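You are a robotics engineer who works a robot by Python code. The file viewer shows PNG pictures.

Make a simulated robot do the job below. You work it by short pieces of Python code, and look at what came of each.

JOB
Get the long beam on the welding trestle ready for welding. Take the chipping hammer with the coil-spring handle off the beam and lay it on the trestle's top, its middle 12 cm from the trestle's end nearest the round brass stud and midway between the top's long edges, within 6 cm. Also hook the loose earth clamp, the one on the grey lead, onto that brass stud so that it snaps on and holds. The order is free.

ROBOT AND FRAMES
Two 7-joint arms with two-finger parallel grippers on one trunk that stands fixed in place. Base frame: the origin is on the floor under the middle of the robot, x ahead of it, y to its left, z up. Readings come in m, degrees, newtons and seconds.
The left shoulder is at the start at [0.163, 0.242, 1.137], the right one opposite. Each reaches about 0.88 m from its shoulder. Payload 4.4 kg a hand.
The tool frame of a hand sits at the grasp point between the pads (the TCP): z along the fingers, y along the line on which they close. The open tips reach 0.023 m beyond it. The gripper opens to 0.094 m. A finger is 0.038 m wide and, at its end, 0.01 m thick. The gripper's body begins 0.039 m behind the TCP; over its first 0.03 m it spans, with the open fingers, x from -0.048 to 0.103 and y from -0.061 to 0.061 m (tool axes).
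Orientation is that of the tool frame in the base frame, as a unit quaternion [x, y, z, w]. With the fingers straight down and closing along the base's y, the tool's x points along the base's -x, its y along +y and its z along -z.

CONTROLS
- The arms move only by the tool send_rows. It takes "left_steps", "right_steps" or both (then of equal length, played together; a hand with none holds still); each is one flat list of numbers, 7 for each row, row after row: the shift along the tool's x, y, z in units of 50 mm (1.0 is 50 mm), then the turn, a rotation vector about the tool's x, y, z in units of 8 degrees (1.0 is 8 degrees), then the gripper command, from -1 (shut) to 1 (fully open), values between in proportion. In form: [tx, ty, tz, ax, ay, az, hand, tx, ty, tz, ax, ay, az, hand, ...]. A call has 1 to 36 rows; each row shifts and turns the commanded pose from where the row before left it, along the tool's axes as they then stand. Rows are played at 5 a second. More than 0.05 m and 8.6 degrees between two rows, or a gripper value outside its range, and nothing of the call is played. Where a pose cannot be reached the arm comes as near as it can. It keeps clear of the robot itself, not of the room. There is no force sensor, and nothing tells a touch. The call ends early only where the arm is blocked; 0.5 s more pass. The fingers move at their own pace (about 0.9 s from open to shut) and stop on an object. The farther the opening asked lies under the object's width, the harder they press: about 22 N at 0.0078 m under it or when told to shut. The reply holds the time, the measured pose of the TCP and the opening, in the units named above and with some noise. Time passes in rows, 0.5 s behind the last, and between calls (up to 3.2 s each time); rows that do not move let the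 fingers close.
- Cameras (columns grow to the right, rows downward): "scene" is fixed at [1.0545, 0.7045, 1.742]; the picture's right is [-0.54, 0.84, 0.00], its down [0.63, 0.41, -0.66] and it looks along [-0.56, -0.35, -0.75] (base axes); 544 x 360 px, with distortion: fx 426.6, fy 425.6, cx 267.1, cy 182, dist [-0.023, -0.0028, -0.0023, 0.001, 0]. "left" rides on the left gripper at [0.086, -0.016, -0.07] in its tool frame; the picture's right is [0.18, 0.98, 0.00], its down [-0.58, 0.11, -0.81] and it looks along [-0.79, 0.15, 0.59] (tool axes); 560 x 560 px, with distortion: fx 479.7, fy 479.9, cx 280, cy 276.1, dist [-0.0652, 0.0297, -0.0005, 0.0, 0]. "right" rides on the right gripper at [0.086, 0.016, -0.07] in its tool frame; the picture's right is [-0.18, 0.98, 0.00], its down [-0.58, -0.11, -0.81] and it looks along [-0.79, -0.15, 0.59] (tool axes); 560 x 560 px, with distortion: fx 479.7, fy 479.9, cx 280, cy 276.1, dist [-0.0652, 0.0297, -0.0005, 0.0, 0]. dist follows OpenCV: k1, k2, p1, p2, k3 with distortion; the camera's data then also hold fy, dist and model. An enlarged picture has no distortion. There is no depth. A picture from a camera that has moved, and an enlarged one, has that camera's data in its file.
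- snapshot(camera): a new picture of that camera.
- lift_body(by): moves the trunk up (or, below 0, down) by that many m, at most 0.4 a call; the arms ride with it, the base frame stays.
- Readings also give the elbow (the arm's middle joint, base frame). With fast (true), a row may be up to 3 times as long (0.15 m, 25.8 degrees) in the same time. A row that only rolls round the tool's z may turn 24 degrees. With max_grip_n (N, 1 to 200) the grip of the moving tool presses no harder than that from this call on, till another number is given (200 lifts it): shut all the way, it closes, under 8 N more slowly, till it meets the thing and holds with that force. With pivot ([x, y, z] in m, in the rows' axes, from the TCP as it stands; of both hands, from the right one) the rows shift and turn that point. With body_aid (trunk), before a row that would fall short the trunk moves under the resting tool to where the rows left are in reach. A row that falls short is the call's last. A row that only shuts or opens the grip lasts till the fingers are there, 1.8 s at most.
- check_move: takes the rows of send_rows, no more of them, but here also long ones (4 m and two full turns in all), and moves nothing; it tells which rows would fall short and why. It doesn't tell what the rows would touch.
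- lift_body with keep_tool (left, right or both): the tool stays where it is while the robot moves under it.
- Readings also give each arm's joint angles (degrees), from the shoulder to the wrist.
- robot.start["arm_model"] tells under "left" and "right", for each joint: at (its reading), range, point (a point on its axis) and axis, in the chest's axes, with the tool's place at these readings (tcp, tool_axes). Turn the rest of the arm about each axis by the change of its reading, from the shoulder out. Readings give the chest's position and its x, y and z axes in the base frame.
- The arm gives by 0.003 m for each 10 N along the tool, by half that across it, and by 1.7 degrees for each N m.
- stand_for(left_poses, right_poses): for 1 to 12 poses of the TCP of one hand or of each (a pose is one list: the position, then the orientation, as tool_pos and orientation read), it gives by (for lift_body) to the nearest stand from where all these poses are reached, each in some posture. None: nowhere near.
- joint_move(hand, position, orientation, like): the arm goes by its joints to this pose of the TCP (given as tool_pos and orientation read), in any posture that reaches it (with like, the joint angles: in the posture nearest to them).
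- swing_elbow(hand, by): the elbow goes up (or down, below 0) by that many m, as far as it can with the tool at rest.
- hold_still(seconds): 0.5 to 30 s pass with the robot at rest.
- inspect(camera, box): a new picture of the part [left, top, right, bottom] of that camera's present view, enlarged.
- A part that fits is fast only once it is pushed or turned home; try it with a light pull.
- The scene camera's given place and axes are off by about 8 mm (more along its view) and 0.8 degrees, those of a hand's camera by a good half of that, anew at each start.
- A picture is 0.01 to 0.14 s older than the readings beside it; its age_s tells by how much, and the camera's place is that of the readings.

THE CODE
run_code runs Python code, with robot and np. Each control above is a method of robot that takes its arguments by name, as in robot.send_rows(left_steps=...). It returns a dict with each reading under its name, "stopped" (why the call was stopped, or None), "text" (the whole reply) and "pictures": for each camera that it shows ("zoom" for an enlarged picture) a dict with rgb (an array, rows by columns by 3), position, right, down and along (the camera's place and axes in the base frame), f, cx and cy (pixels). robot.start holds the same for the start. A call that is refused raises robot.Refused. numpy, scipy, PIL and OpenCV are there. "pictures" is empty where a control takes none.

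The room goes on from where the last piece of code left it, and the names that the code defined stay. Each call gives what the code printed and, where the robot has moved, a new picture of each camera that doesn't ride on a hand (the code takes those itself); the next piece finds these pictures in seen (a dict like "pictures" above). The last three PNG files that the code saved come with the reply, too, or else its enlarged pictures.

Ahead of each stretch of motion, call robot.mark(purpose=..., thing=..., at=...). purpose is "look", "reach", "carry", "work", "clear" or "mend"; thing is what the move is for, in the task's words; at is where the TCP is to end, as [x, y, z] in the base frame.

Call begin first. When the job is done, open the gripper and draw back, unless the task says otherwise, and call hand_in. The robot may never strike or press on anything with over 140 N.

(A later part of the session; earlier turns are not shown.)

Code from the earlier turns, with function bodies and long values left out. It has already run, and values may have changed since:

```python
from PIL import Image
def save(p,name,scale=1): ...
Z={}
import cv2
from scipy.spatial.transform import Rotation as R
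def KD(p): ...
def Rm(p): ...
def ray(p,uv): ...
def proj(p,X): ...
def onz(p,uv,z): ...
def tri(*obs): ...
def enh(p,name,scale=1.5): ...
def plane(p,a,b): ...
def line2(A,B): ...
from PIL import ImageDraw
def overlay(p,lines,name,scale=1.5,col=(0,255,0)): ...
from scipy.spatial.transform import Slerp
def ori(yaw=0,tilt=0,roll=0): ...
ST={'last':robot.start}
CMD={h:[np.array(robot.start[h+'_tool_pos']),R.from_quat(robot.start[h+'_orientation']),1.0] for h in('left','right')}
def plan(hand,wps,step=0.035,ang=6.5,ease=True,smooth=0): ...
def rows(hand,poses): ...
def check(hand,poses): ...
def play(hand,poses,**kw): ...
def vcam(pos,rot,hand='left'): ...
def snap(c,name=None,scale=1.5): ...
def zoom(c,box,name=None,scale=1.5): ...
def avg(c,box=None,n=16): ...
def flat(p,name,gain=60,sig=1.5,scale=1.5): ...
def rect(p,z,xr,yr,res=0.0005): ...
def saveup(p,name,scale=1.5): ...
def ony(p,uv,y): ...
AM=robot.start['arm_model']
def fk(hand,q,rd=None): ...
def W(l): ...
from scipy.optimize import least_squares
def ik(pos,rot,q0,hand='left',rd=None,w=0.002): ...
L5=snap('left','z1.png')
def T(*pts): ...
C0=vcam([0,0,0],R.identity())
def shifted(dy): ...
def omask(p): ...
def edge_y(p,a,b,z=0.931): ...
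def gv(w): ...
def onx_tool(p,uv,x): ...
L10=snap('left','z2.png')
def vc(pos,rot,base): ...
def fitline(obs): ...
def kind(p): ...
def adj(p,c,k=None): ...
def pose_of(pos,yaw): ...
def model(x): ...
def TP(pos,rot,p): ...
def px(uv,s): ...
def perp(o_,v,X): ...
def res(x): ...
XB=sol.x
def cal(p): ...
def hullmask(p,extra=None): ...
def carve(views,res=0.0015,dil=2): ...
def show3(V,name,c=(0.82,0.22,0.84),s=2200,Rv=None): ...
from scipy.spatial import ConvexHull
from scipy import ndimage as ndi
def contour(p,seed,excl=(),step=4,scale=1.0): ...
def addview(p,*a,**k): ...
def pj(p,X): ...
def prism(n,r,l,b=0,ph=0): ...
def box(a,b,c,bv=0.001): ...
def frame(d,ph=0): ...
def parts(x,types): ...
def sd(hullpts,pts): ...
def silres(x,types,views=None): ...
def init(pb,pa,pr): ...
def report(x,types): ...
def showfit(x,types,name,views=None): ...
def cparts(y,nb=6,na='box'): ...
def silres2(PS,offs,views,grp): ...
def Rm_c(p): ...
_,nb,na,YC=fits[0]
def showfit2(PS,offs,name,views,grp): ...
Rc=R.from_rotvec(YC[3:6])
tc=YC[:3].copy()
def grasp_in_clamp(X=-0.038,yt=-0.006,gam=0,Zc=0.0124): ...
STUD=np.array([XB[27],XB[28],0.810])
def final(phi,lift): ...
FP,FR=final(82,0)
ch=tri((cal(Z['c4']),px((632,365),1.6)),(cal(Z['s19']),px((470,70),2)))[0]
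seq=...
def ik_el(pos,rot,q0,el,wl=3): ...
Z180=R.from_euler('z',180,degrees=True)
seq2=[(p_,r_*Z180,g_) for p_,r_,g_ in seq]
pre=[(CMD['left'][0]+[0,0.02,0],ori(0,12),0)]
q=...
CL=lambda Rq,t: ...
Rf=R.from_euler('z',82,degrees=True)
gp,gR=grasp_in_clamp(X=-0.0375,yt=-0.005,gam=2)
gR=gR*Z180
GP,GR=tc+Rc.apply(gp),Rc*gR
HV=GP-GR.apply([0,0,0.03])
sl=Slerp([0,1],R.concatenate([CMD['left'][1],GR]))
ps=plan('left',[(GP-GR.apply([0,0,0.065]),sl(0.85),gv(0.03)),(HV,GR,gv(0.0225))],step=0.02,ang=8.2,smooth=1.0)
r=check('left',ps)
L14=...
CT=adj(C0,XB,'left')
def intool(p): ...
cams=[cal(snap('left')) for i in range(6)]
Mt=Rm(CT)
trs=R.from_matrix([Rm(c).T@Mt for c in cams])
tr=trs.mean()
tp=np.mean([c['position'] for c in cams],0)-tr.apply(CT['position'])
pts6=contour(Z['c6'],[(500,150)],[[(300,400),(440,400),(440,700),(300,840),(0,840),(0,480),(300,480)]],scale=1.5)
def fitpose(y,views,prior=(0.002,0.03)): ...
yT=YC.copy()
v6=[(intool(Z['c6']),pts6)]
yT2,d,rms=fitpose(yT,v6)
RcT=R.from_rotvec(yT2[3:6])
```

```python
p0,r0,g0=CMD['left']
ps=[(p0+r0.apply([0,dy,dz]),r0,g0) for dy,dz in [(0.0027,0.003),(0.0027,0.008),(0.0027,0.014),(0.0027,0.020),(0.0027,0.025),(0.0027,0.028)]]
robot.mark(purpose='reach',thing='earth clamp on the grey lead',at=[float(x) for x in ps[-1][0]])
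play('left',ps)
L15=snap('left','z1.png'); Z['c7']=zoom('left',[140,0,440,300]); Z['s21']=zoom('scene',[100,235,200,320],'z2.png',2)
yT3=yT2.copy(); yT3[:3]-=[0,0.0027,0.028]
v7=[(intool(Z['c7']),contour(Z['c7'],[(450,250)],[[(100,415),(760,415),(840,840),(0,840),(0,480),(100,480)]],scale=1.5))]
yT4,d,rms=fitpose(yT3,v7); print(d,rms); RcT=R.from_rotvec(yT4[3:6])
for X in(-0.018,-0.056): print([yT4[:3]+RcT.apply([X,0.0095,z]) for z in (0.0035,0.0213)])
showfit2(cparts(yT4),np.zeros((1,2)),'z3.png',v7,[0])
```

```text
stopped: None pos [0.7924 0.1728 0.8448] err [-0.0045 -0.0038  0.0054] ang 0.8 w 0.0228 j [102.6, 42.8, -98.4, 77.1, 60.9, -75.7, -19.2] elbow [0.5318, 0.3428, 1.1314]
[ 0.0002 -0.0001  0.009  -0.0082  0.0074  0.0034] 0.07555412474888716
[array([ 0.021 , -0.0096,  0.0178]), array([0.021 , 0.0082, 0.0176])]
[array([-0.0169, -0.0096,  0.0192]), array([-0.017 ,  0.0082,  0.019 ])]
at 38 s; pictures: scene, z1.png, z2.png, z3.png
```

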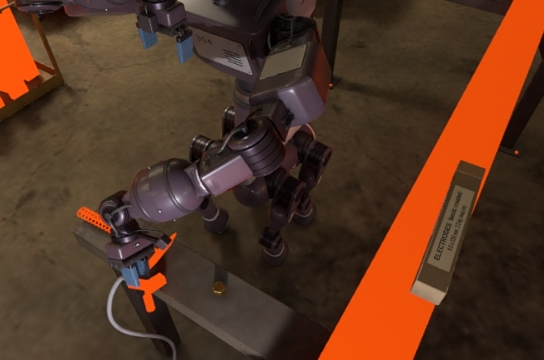

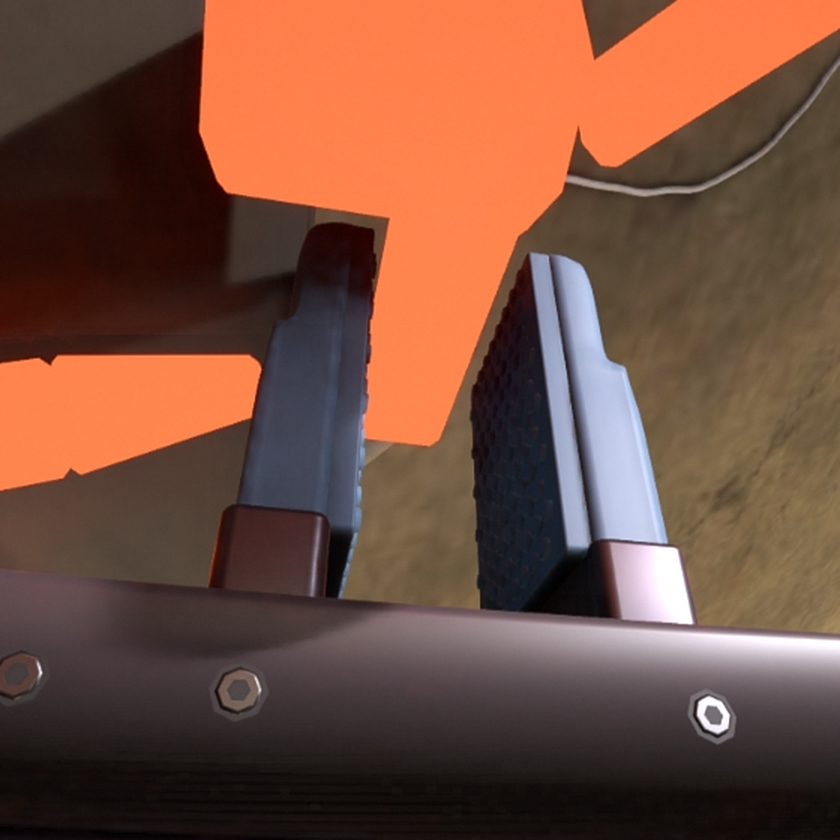

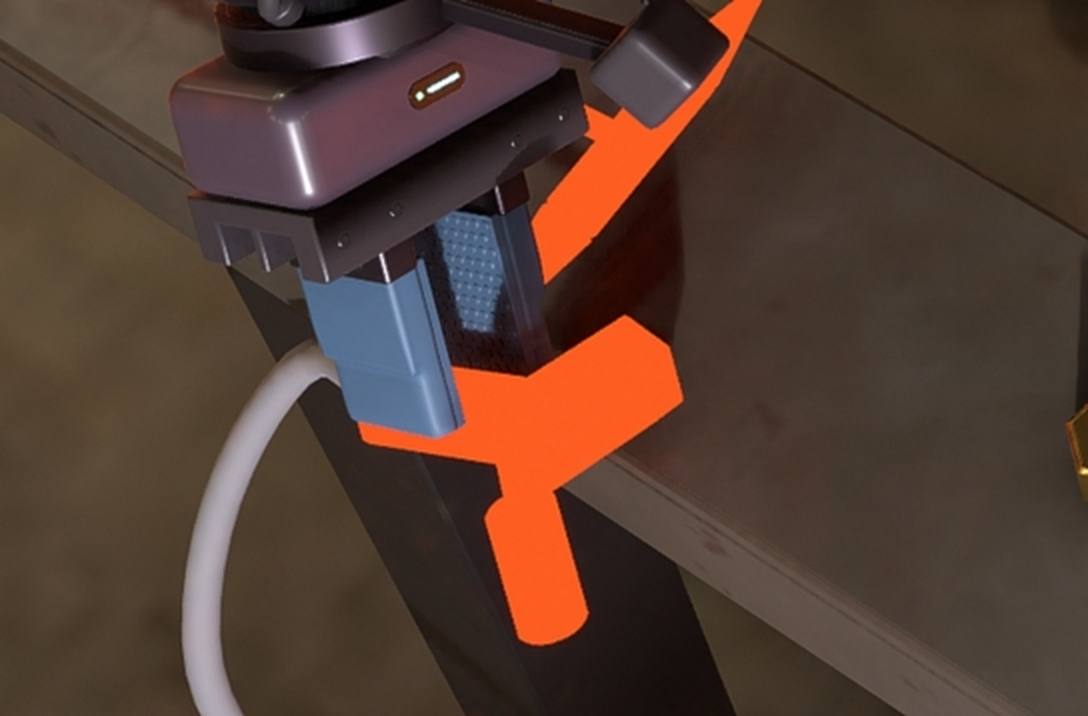

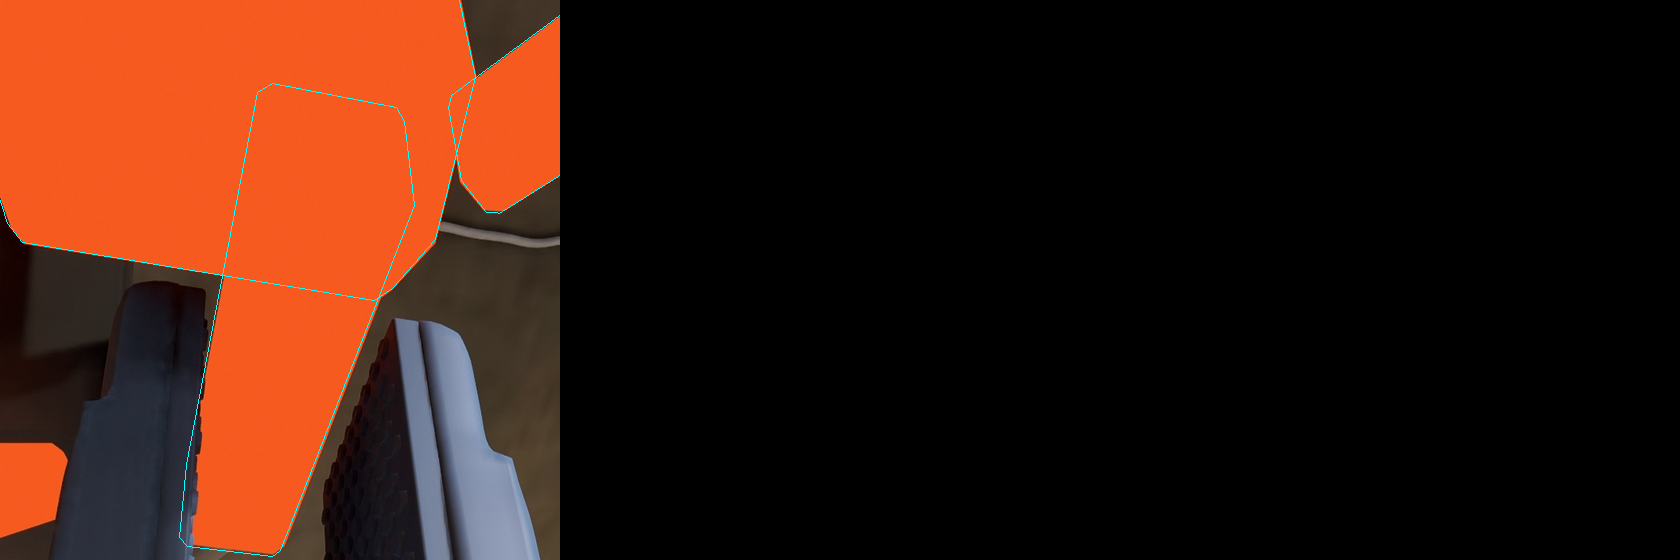

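```python
p1,r1_,g1=CMD['left']
robot.mark(purpose='mend',thing='earth clamp: take the fingertip off the trestle edge',at=[float(x) for x in p1-r1_.apply([0,0,0.011])])
play('left',[(p1-r1_.apply([0,0,0.011]),r1_,g1)])
Z['c8']=zoom('left',[170,100,290,220],'z1.png'); Z['c7']=zoom('left',[140,0,440,300],'z2.png')
v7=[(intool(Z['c7']),contour(Z['c7'],[(450,250)],[[(100,415),(760,415),(840,840),(0,840),(0,480),(100,480)]],scale=1.5))]
yT5,d,rms=fitpose(yT4,v7); print(d,rms); RcT=R.from_rotvec(yT5[3:6])
for X in(-0.018,-0.056): print([yT5[:3]+RcT.apply([X,0.0095,z]) for z in (0.0035,0.0213)])
```

```text
stopped: None pos [0.7911 0.1735 0.8458] err [-0.0016  0.0016 -0.0026] ang 0.21 w 0.0228 j [103.1, 43.3, -98.5, 78.3, 60.3, -76.5, -18.3] elbow [0.5318, 0.3446, 1.1284]
[-0.0014  0.0005  0.001   0.0031  0.0028 -0.0021] 0.07783336962845505
[array([ 0.0197, -0.009 ,  0.0189]), array([0.0197, 0.0088, 0.0187])]
[array([-0.0183, -0.009 ,  0.0204]), array([-0.0183,  0.0088,  0.0202])]
at 39 s; pictures: scene, z1.png, z2.png
```

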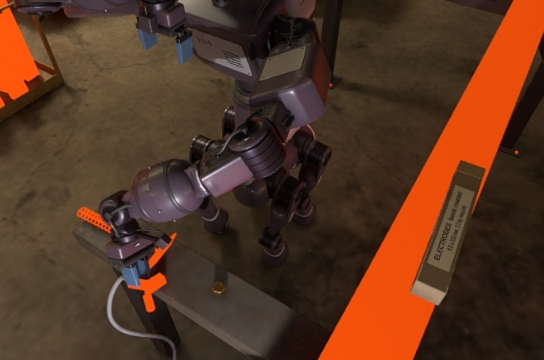

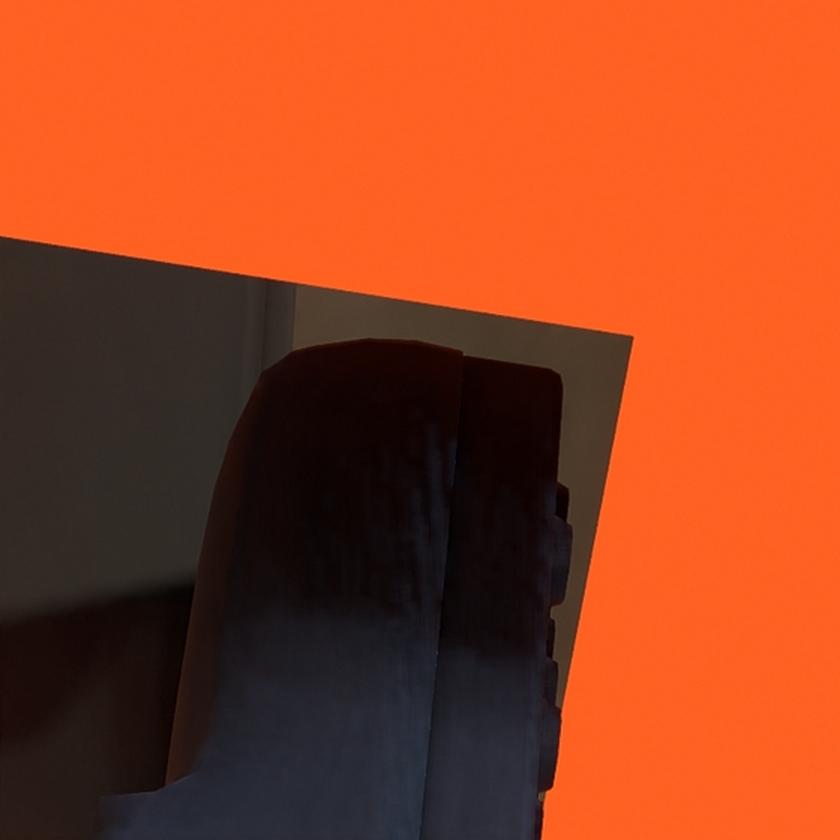

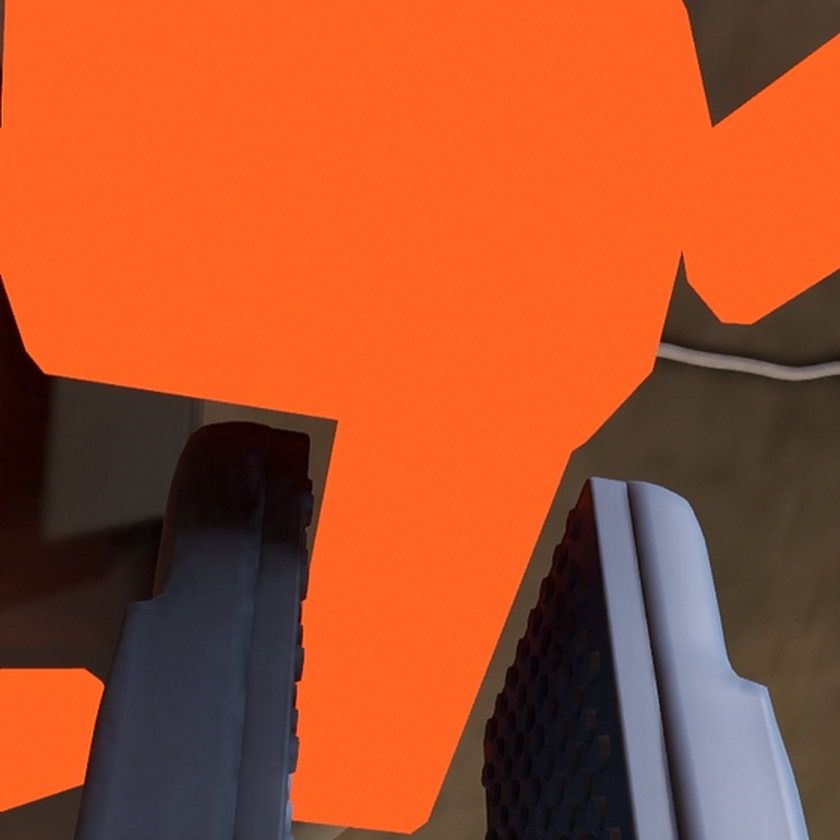

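```python
cams=[cal(snap('left')) for i in range(8)]
tr=R.from_matrix([Rm(c).T@Mt for c in cams]).mean(); tp=np.mean([c['position'] for c in cams],0)-tr.apply(CT['position'])
c8=intool(Z['c8']); up=tr.inv().apply([0,0,1]); ex=tr.inv().apply([1,0,0]); ey=tr.inv().apply([0,1,0]); print(tp,up,ey)
for zt in (0.809,0.810,0.811,0.812):
    o_,v=ray(c8,px((296,300),1.5)); s_=((zt-tp[2])-up@o_)/(up@v); E=o_+v*s_
    E2=E+ey*(-0.019-E[0])/ey[0]; print(zt,E,E2,tp+tr.apply(E))
def onx(p,uv,x):
    o_,v=ray(p,uv); return o_+v*(x-o_[0])/v[0]
for uv in [(562,385),(572,540),(262,375),(232,440),(200,560),(167,785),(100,797)]: print(uv,onx(c8,px(uv,1.5),0.0185))
```

```text
[0.7912 0.1738 0.846 ] [ 0.4077  0.3983 -0.8217] [ 0.9023 -0.0381  0.4293]
0.809 [ 0.0076 -0.0216  0.0383] [-0.019  -0.0205  0.0257] [0.7847 0.198  0.809 ]
0.81 [ 0.0083 -0.0216  0.0375] [-0.019  -0.0204  0.0245] [0.7843 0.1983 0.81  ]
0.811 [ 0.009  -0.0215  0.0366] [-0.019  -0.0204  0.0233] [0.784  0.1985 0.811 ]
0.812 [ 0.0097 -0.0215  0.0358] [-0.019  -0.0203  0.0221] [0.7836 0.1988 0.812 ]
(562, 385) [ 0.0185 -0.0121  0.0224]
(572, 540) [ 0.0185 -0.0114  0.015 ]
(262, 375) [ 0.0185 -0.0218  0.0207]
(232, 440) [ 0.0185 -0.0224  0.0173]
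(200, 560) [ 0.0185 -0.0228  0.0117]
(167, 785) [ 0.0185 -0.0227  0.0021]
(100, 797) [ 0.0185 -0.0245  0.0013]
at 39 s; pictures: none, as the robot has not moved
```

```python
p1,r1_,g1=CMD['left']; piv=np.array([-0.019,0,0.023])
def about(a,dz=0):
    r=r1_*R.from_euler('y',-a,degrees=True); return (p1+r1_.apply(piv+[0,0,dz])-r.apply(piv),r,g1)
ps=[about(3),about(7),about(11,0.0003)]
robot.mark(purpose='mend',thing='earth clamp: lean the fingers along the trestle edge and grip the lead arm',at=[float(x) for x in ps[-1][0]])
play('left',ps)
Z['c9']=zoom('left',[120,0,460,340],'z1.png')
def contour_hand(p,seed,step=5):
    m=omask(p).astype(np.uint8); lab,n=ndi.label(m); keep=(lab==lab[seed[1],seed[0]]).astype(np.uint8)
    cs,_=cv2.findContours(keep,cv2.RETR_EXTERNAL,cv2.CHAIN_APPROX_NONE); pts=np.vstack([c[:,0] for c in cs])[::step].astype(float)
    ok=(pts.min(1)>3)&(pts.max(1)<556); pts=pts[ok]
    q=intool(p); w=ST['last']['left_gripper_width']
    for s_ in(-1,1):
        F=np.array([[a,s_*(w/2+b),c] for a in(-.019,.019) for b in(0,0.0145) for c in(-.04,0.023)]); uv,_=pj(q,F); pts=pts[sd(uv,pts)>5]
    return q,pts
rr=R.from_euler('y',-11,degrees=True); sh=piv+[0,0,0.0003]-rr.apply(piv)
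y6=yT5.copy(); y6[:3]=rr.inv().apply(yT5[:3]-sh); y6[3:6]=(rr.inv()*R.from_rotvec(yT5[3:6])).as_rotvec()
v=[contour_hand(Z['c9'],(280,150))]
yT6,d,rms=fitpose(y6,v); print(d,rms); RcT=R.from_rotvec(yT6[3:6])
for X in(-0.0147,-0.018,-0.056): print([yT6[:3]+RcT.apply([X,0.0095,z]) for z in (0.0035,0.0213)])
showfit2(cparts(yT6),np.zeros((1,2)),'z2.png',v,[0])
```

```text
stopped: None pos [0.792  0.1778 0.8443] err [-0.0018  0.0004 -0.0022] ang 0.13 w 0.0228 j [100.6, 48.1, -94.8, 81.4, 61.8, -67.3, -21.7] elbow [0.5194, 0.3741, 1.1292]
[ 0.0005 -0.0001  0.0013  0.0013 -0.0063  0.0031] 0.08953777455319743
[array([ 0.0219, -0.0092,  0.0117]), array([0.0218, 0.0086, 0.0116])]
[array([ 0.0186, -0.0092,  0.0125]), array([0.0186, 0.0086, 0.0123])]
[array([-0.0184, -0.0093,  0.021 ]), array([-0.0185,  0.0085,  0.0208])]
at 40 s; pictures: scene, z1.png, z2.png
```

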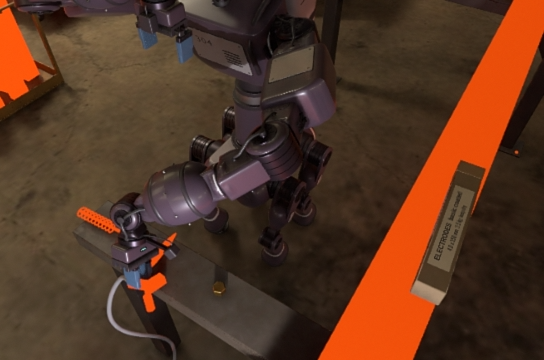

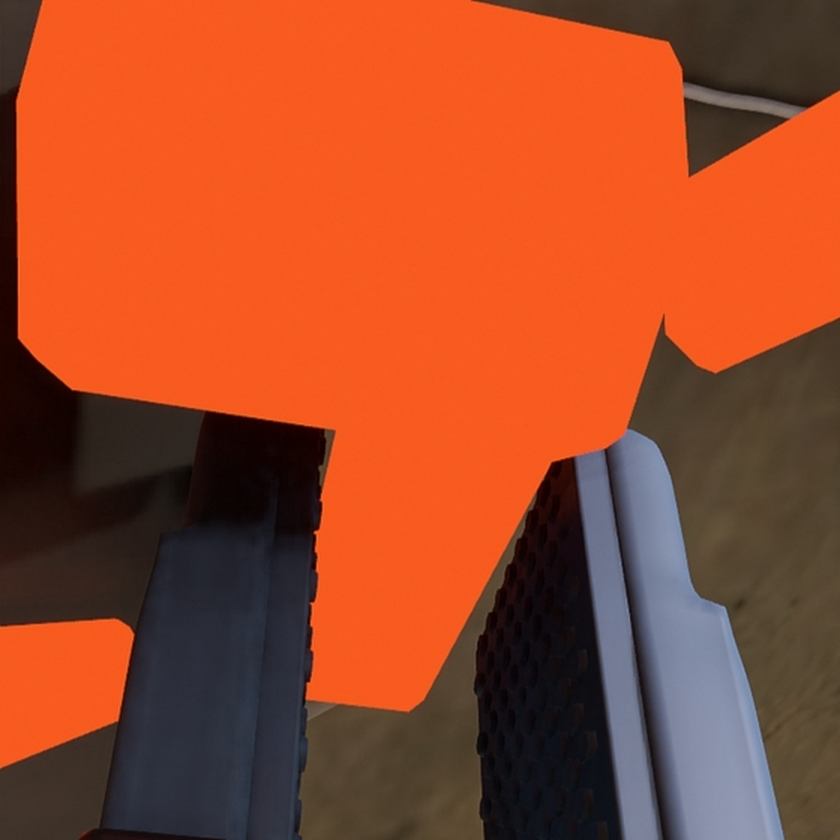

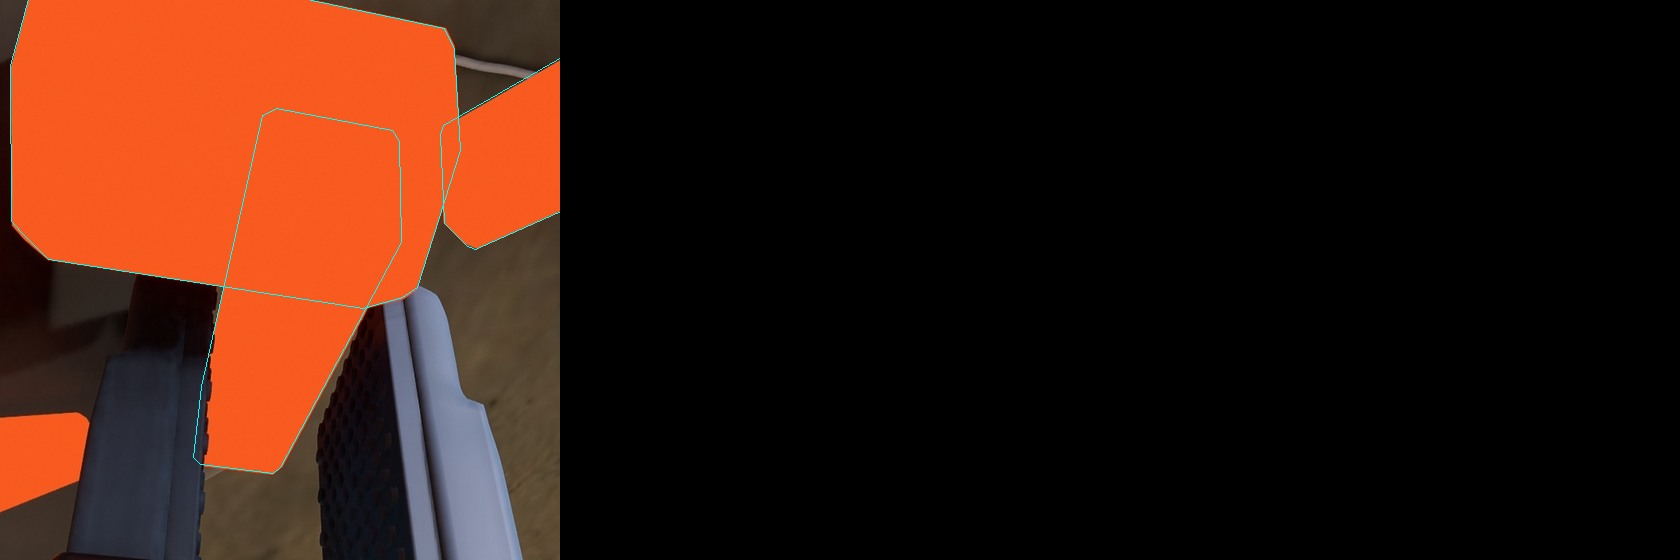

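```python
p1,r1_,g1=CMD['left']; p2=p1+r1_.apply([0,0,0.0015])
robot.mark(purpose='reach',thing='earth clamp on the grey lead',at=[float(x) for x in p2])
play('left',[(p2,r1_,g1),(p2,r1_,-1)])
def track(yprev,name='z1.png',box=[60,0,500,440]):
    p=zoom('left',box); q=intool(p); uv,_=pj(q,yprev[None,:3]); 
    v=[contour_hand(p,(int(uv[0,0]),int(max(uv[0,1],10))))]
    y,d,rms=fitpose(yprev,v,prior=(0.004,0.06)); print('moved in hand',d[:3]*1000,np.degrees(d[3:]),'rms',round(rms,2))
    im=Image.fromarray(np.asarray(p['rgb']).astype(np.uint8)).resize((840,840),Image.LANCZOS); dr=ImageDraw.Draw(im)
    for Vt in cparts(y):
        uv,_=pj(q,Vt); uv=(uv+0.5)*1.5; h=ConvexHull(uv); a=[tuple(uv[i]) for i in h.vertices]; dr.line(a+a[:1],fill=(0,255,255),width=1)
    im.save(name); return y
y7=yT6.copy(); y7[2]-=0.0015
yH=track(y7); print(yH[:3],R.from_rotvec(yH[3:6]).as_matrix().T)
Z['s22']=zoom('scene',[100,235,200,320],'z2.png',2)
```

```text
stopped: None pos [0.793  0.1788 0.8432] err [-0.0014  0.001  -0.002 ] ang 0.35 w 0.0176 j [100.5, 47.9, -94.9, 81.0, 61.8, -67.3, -21.9] elbow [0.5181, 0.3781, 1.1272]
moved in hand [ 0.0835 -0.0097  0.1825] [0.1699 0.0456 0.0492] rms 0.1
[ 0.0384 -0.0126  0.0164] [[ 0.9745  0.0041 -0.2244]
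 [-0.2244 -0.0053 -0.9745]
 [-0.0052  1.     -0.0042]]
at 41 s; pictures: scene, z1.png, z2.png
```

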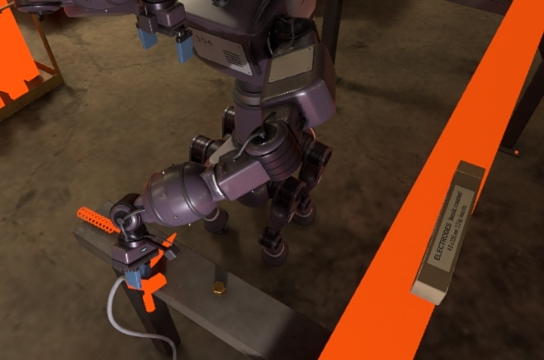

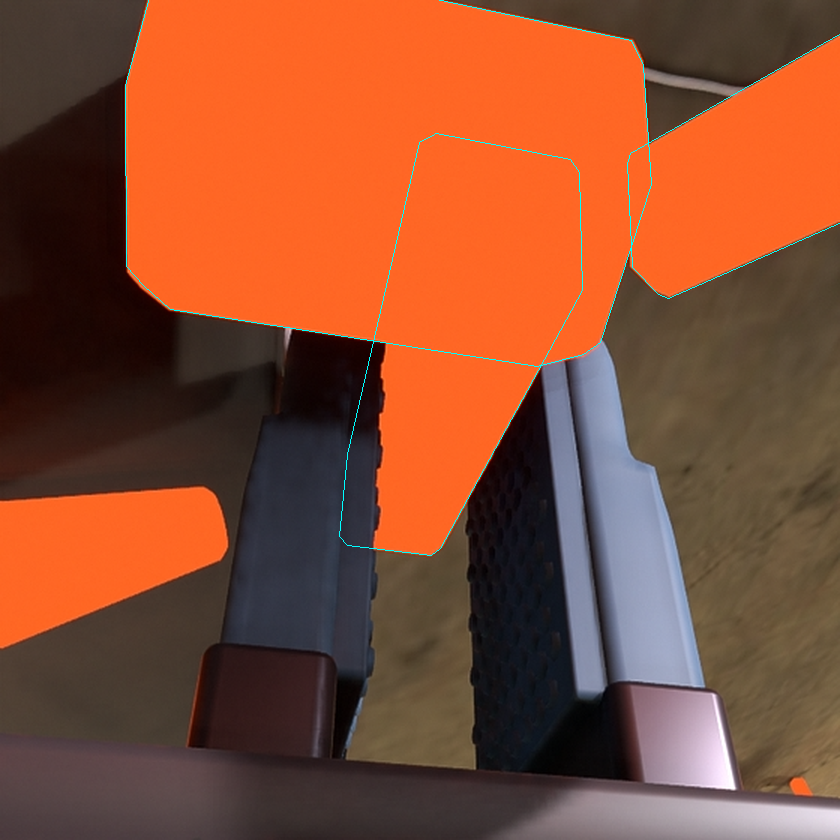

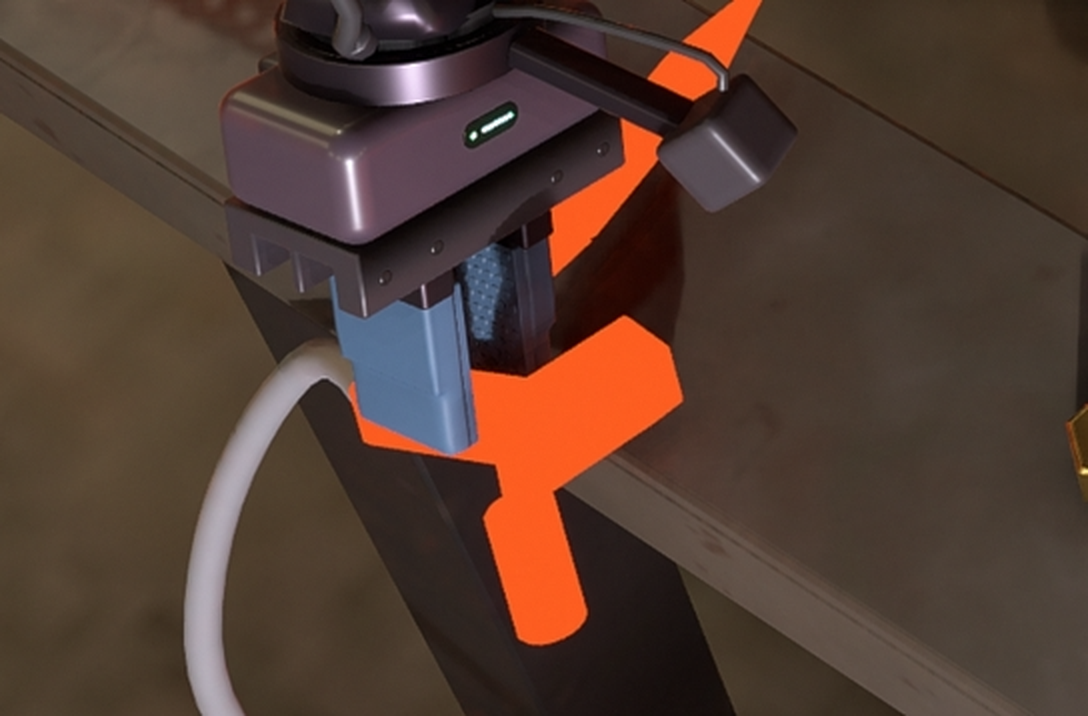

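```python
p1,r1_,g1=CMD['left']; dv=np.array([-0.3,0.25,0.92])
robot.mark(purpose='carry',thing='earth clamp to the brass stud',at=[0.69,0.31,0.89])
play('left',[(p1+dv*s_,r1_,-1) for s_ in (0.002,0.006,0.010)])
yH2=track(yH)
Z['s23']=zoom('scene',[100,235,200,320],'z2.png',2)
```

```text
stopped: None pos [0.7898 0.1818 0.852 ] err [-0.0016  0.0015 -0.0024] ang 0.63 w 0.0177 j [101.0, 49.1, -94.5, 82.7, 61.4, -67.8, -20.9] elbow [0.52, 0.3813, 1.1317]
moved in hand [-0.0866 -0.0753  0.1104] [-0.2312  0.0297 -0.1178] rms 0.1
at 42 s; pictures: scene, z1.png, z2.png
```

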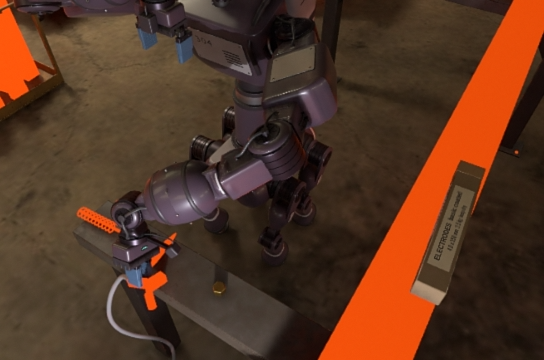

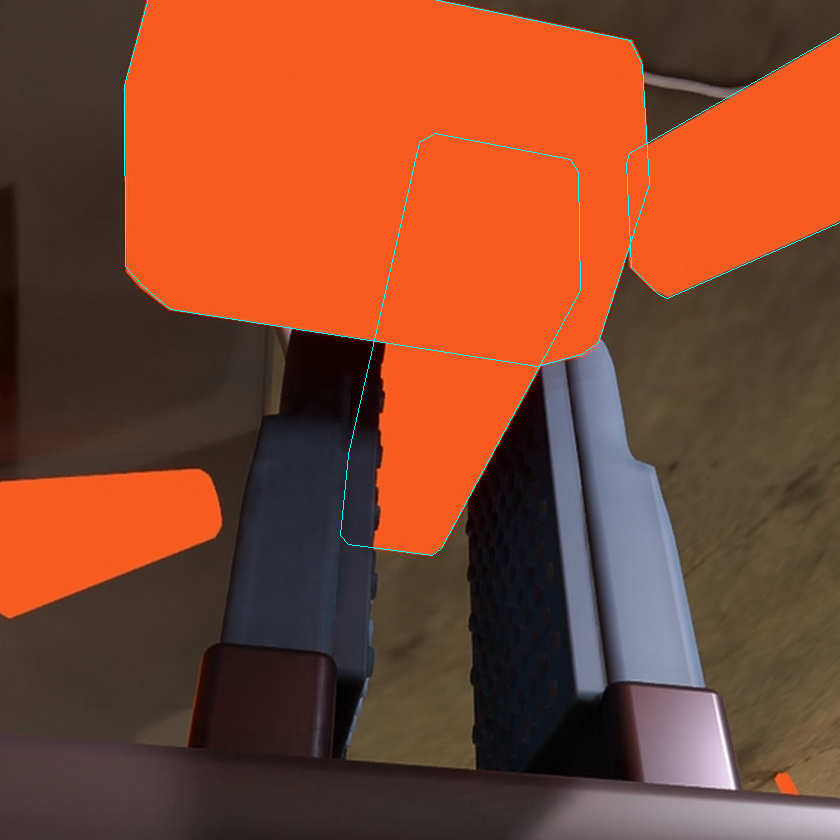

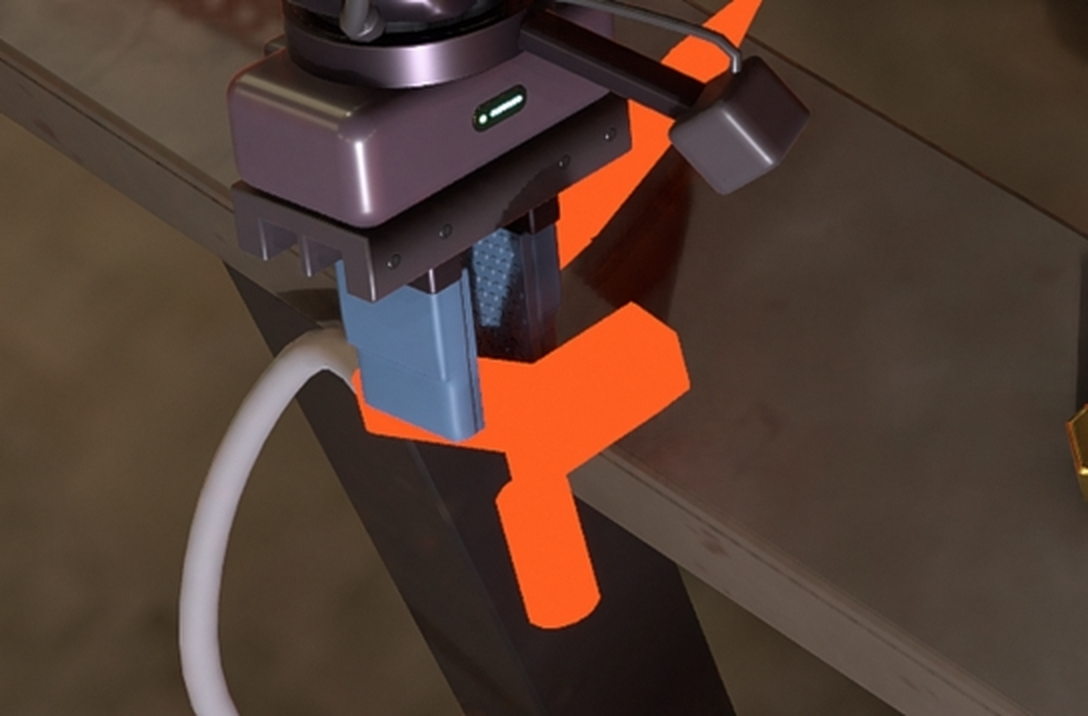

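```python
def tool_for(tf,Rf,y):
    Rh=R.from_rotvec(y[3:6]); Rt=Rf*Rh.inv(); return np.array(tf)-Rt.apply(y[:3]),Rt
def clamp_of(p,r,y): return p+r.apply(y[:3]),r*R.from_rotvec(y[3:6])
def grid(x,y,z,n=6): return np.array([[a,b,c] for a in np.linspace(*x,n) for b in np.linspace(*y,n) for c in np.linspace(*z,n)])
GB={'rail':grid((-.028,.028),(-.053,.053),(-.10,-.039),9),'block':grid((-.048,0),(-.018,.018),(-.07,-.039)),'cam':grid((.072,.108),(-.034,.0),(-.09,-.052)),'fing':grid((-.019,.019),(-.023,.023),(-.039,.023)),'wrist':grid((-.05,.05),(-.05,.05),(-.21,-.11))}
def sdbox(P_,lo,hi):
    d=np.maximum(np.array(lo)-P_,P_-np.array(hi)); return np.where((d<0).all(1),d.max(1),np.linalg.norm(np.maximum(d,0),axis=1)).min()
OB={'trestle':([0.657,-0.08,0.75],[0.784,1.4,0.811]),'stud':([0.694,0.334,0.81],[0.725,0.365,0.83]),'head':([0.645,0.155,0.81],[0.772,0.184,0.837])}
def clear(p,r,y):
    parts_={k:p+r.apply(v) for k,v in GB.items()}; parts_['clamp']=p+r.apply(np.vstack(cparts(y)))
    return {o:min((round(float(sdbox(v,*b)),3),k) for k,v in parts_.items()) for o,b in OB.items()}
PHI=82.2; Rf=R.from_euler('z',PHI,degrees=True)
t0,Rc0=clamp_of(*CMD['left'][:2],yH2); sl=Slerp([0,1],R.concatenate([Rc0,Rf])); print(t0,np.degrees((Rc0.inv()*Rf).magnitude()))
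cw=[(t0+[-0.003,0.02,0.022],sl(0.05)),([0.762,0.315,0.878],sl(0.4)),([0.725,0.347,0.885],sl(0.88)),([STUD[0],STUD[1],0.868],Rf)]
wps=[tool_for(a,b,yH2)+(-1,) for a,b in cw]
ps=plan('left',wps,step=0.018,ang=5,smooth=1.2)
for p_,r_,g_ in ps: print(p_,clamp_of(p_,r_,yH2)[0],clear(p_,r_,yH2))
fp=tool_for(STUD+[0,0,0.0235],Rf,yH2); print(fp[0],clear(*fp,yH2))
check('left',ps+[fp+(-1,)]);
```

```text
[0.7837 0.2219 0.8439] 73.13939268802918
[0.7905 0.184  0.8587] [0.7831 0.2257 0.848 ] {'trestle': (0.013, 'fing'), 'stud': (0.1, 'clamp'), 'head': (0.003, 'fing')}
[0.7886 0.1917 0.8673] [0.7819 0.2334 0.8561] {'trestle': (0.018, 'clamp'), 'stud': (0.093, 'clamp'), 'head': (0.007, 'fing')}
[0.7844 0.2044 0.876 ] [0.779 0.246 0.864] {'trestle': (0.023, 'clamp'), 'stud': (0.083, 'clamp'), 'head': (0.01, 'fing')}
[0.7792 0.218  0.8817] [0.7761 0.2594 0.8683] {'trestle': (0.028, 'clamp'), 'stud': (0.072, 'clamp'), 'head': (0.019, 'clamp')}
[0.7731 0.2324 0.885 ] [0.7725 0.2735 0.8704] {'trestle': (0.032, 'clamp'), 'stud': (0.06, 'clamp'), 'head': (0.026, 'clamp')}
[0.7671 0.2467 0.8883] [0.769  0.2874 0.8727] {'trestle': (0.036, 'clamp'), 'stud': (0.05, 'clamp'), 'head': (0.038, 'clamp')}
[0.761  0.2608 0.8916] [0.7654 0.301  0.8752] {'trestle': (0.038, 'clamp'), 'stud': (0.043, 'clamp'), 'head': (0.051, 'clamp')}
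[0.7544 0.2723 0.8941] [0.7615 0.3119 0.8771] {'trestle': (0.04, 'clamp'), 'stud': (0.039, 'clamp'), 'head': (0.061, 'clamp')}
[0.7473 0.2806 0.8956] [0.757  0.3194 0.8782] {'trestle': (0.041, 'clamp'), 'stud': (0.037, 'clamp'), 'head': (0.069, 'clamp')}
[0.7396 0.2863 0.8964] [0.752  0.3243 0.8788] {'trestle': (0.041, 'clamp'), 'stud': (0.035, 'clamp'), 'head': (0.074, 'clamp')}
[0.732  0.2918 0.8971] [0.7469 0.3288 0.8796] {'trestle': (0.042, 'clamp'), 'stud': (0.033, 'clamp'), 'head': (0.079, 'clamp')}
[0.7244 0.2972 0.8978] [0.7418 0.3333 0.8805] {'trestle': (0.043, 'clamp'), 'stud': (0.032, 'clamp'), 'head': (0.084, 'clamp')}
[0.7167 0.3027 0.8985] [0.7367 0.3376 0.8817] {'trestle': (0.045, 'clamp'), 'stud': (0.031, 'clamp'), 'head': (0.089, 'clamp')}
[0.709  0.3081 0.8992] [0.7314 0.3419 0.883 ] {'trestle': (0.046, 'rail'), 'stud': (0.03, 'clamp'), 'head': (0.094, 'clamp')}
[0.7006 0.3129 0.8971] [0.7253 0.3454 0.8818] {'trestle': (0.04, 'rail'), 'stud': (0.028, 'clamp'), 'head': (0.098, 'clamp')}
[0.6911 0.3166 0.8913] [0.718  0.3479 0.8771] {'trestle': (0.031, 'rail'), 'stud': (0.024, 'clamp'), 'head': (0.099, 'clamp')}
[0.6839 0.3184 0.8844] [0.7122 0.3488 0.8711] {'trestle': (0.022, 'rail'), 'stud': (0.018, 'clamp'), 'head': (0.097, 'clamp')}
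[0.6804 0.3192 0.8809] [0.7093 0.3492 0.868 ] {'trestle': (0.018, 'rail'), 'stud': (0.016, 'clamp'), 'head': (0.097, 'clamp')}
[0.6804 0.3192 0.8464] {'trestle': (0.0, 'clamp'), 'stud': (-0.003, 'clamp'), 'head': (0.09, 'clamp')}
every row is in reach
at 42 s; pictures: scene
```

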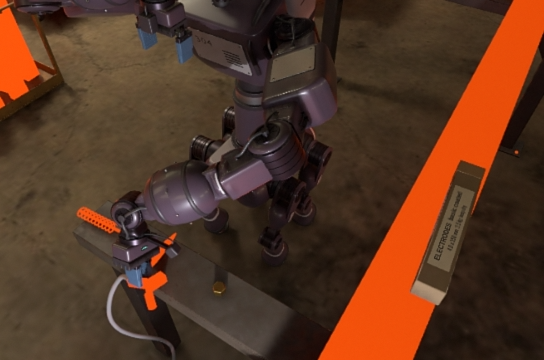

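```python
psA=plan('left',wps[:2],step=0.018,ang=5,smooth=1.2)
print([min(v[0] for v in clear(p_,r_,yH2).values()) for p_,r_,g_ in psA])
robot.mark(purpose='carry',thing='earth clamp to the brass stud',at=[float(x) for x in wps[-1][0]])
play('left',psA)
yH3=track(yH2)
Z['s24']=zoom('scene',[90,210,290,360],'z2.png',2)
```

```text
[0.003, 0.007, 0.01, 0.019, 0.026, 0.036, 0.038, 0.04, 0.04]
stopped: None pos [0.7547 0.2762 0.8919] err [-0.0002  0.0007 -0.0031] ang 0.42 w 0.0177 j [93.5, 72.4, -92.8, 105.9, 25.8, -47.8, -4.2] elbow [0.4304, 0.5098, 1.1524]
moved in hand [-0.0909 -0.0569 -0.2689] [-1.2124  1.233   0.0192] rms 0.09
at 44 s; pictures: scene, z1.png, z2.png
```

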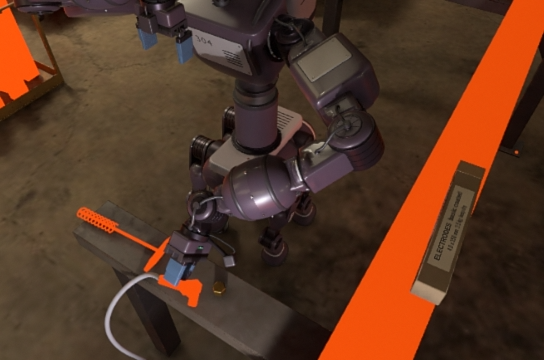

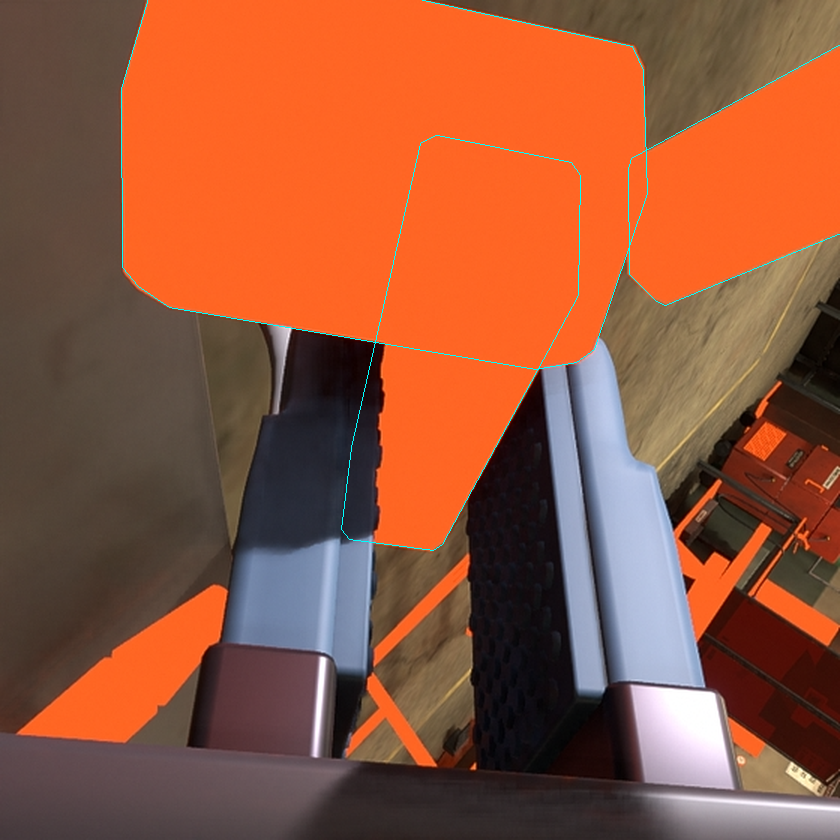

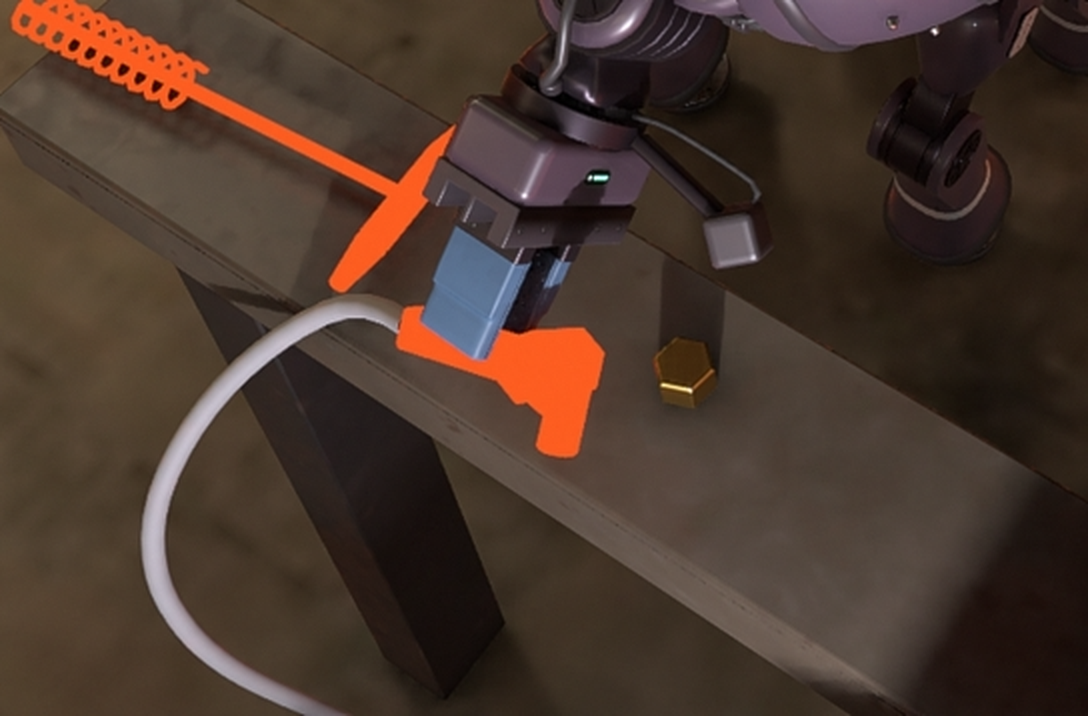

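```python
cw=[([0.728,0.346,0.882],sl(0.86)),([STUD[0],STUD[1],0.866],Rf)]
wps=[tool_for(a,b,yH3)+(-1,) for a,b in cw]
psB=plan('left',wps,step=0.018,ang=5.5,smooth=1.2)
print([min(v[0] for v in clear(p_,r_,yH3).values()) for p_,r_,g_ in psB])
robot.mark(purpose='carry',thing='earth clamp to the brass stud',at=[float(x) for x in wps[-1][0]])
play('left',psB)
yH4=track(yH3)
L16=snap('left','z2.png')
Z['s25']=zoom('scene',[140,230,290,330],'z3.png',2)
```

```text
[0.039, 0.037, 0.034, 0.032, 0.03, 0.029, 0.026, 0.021, 0.016, 0.014]
stopped: None pos [0.6789 0.3214 0.8785] err [-0.0014  0.0016 -0.0008] ang 0.52 w 0.0177 j [53.2, 80.3, -66.3, 109.8, -66.2, -37.6, 52.2] elbow [0.3117, 0.5785, 1.0727]
moved in hand [ 0.171   0.1133 -1.5268] [ 3.6611  0.8766 -0.2452] rms 0.76
at 47 s; pictures: scene, z1.png, z2.png, z3.png
```

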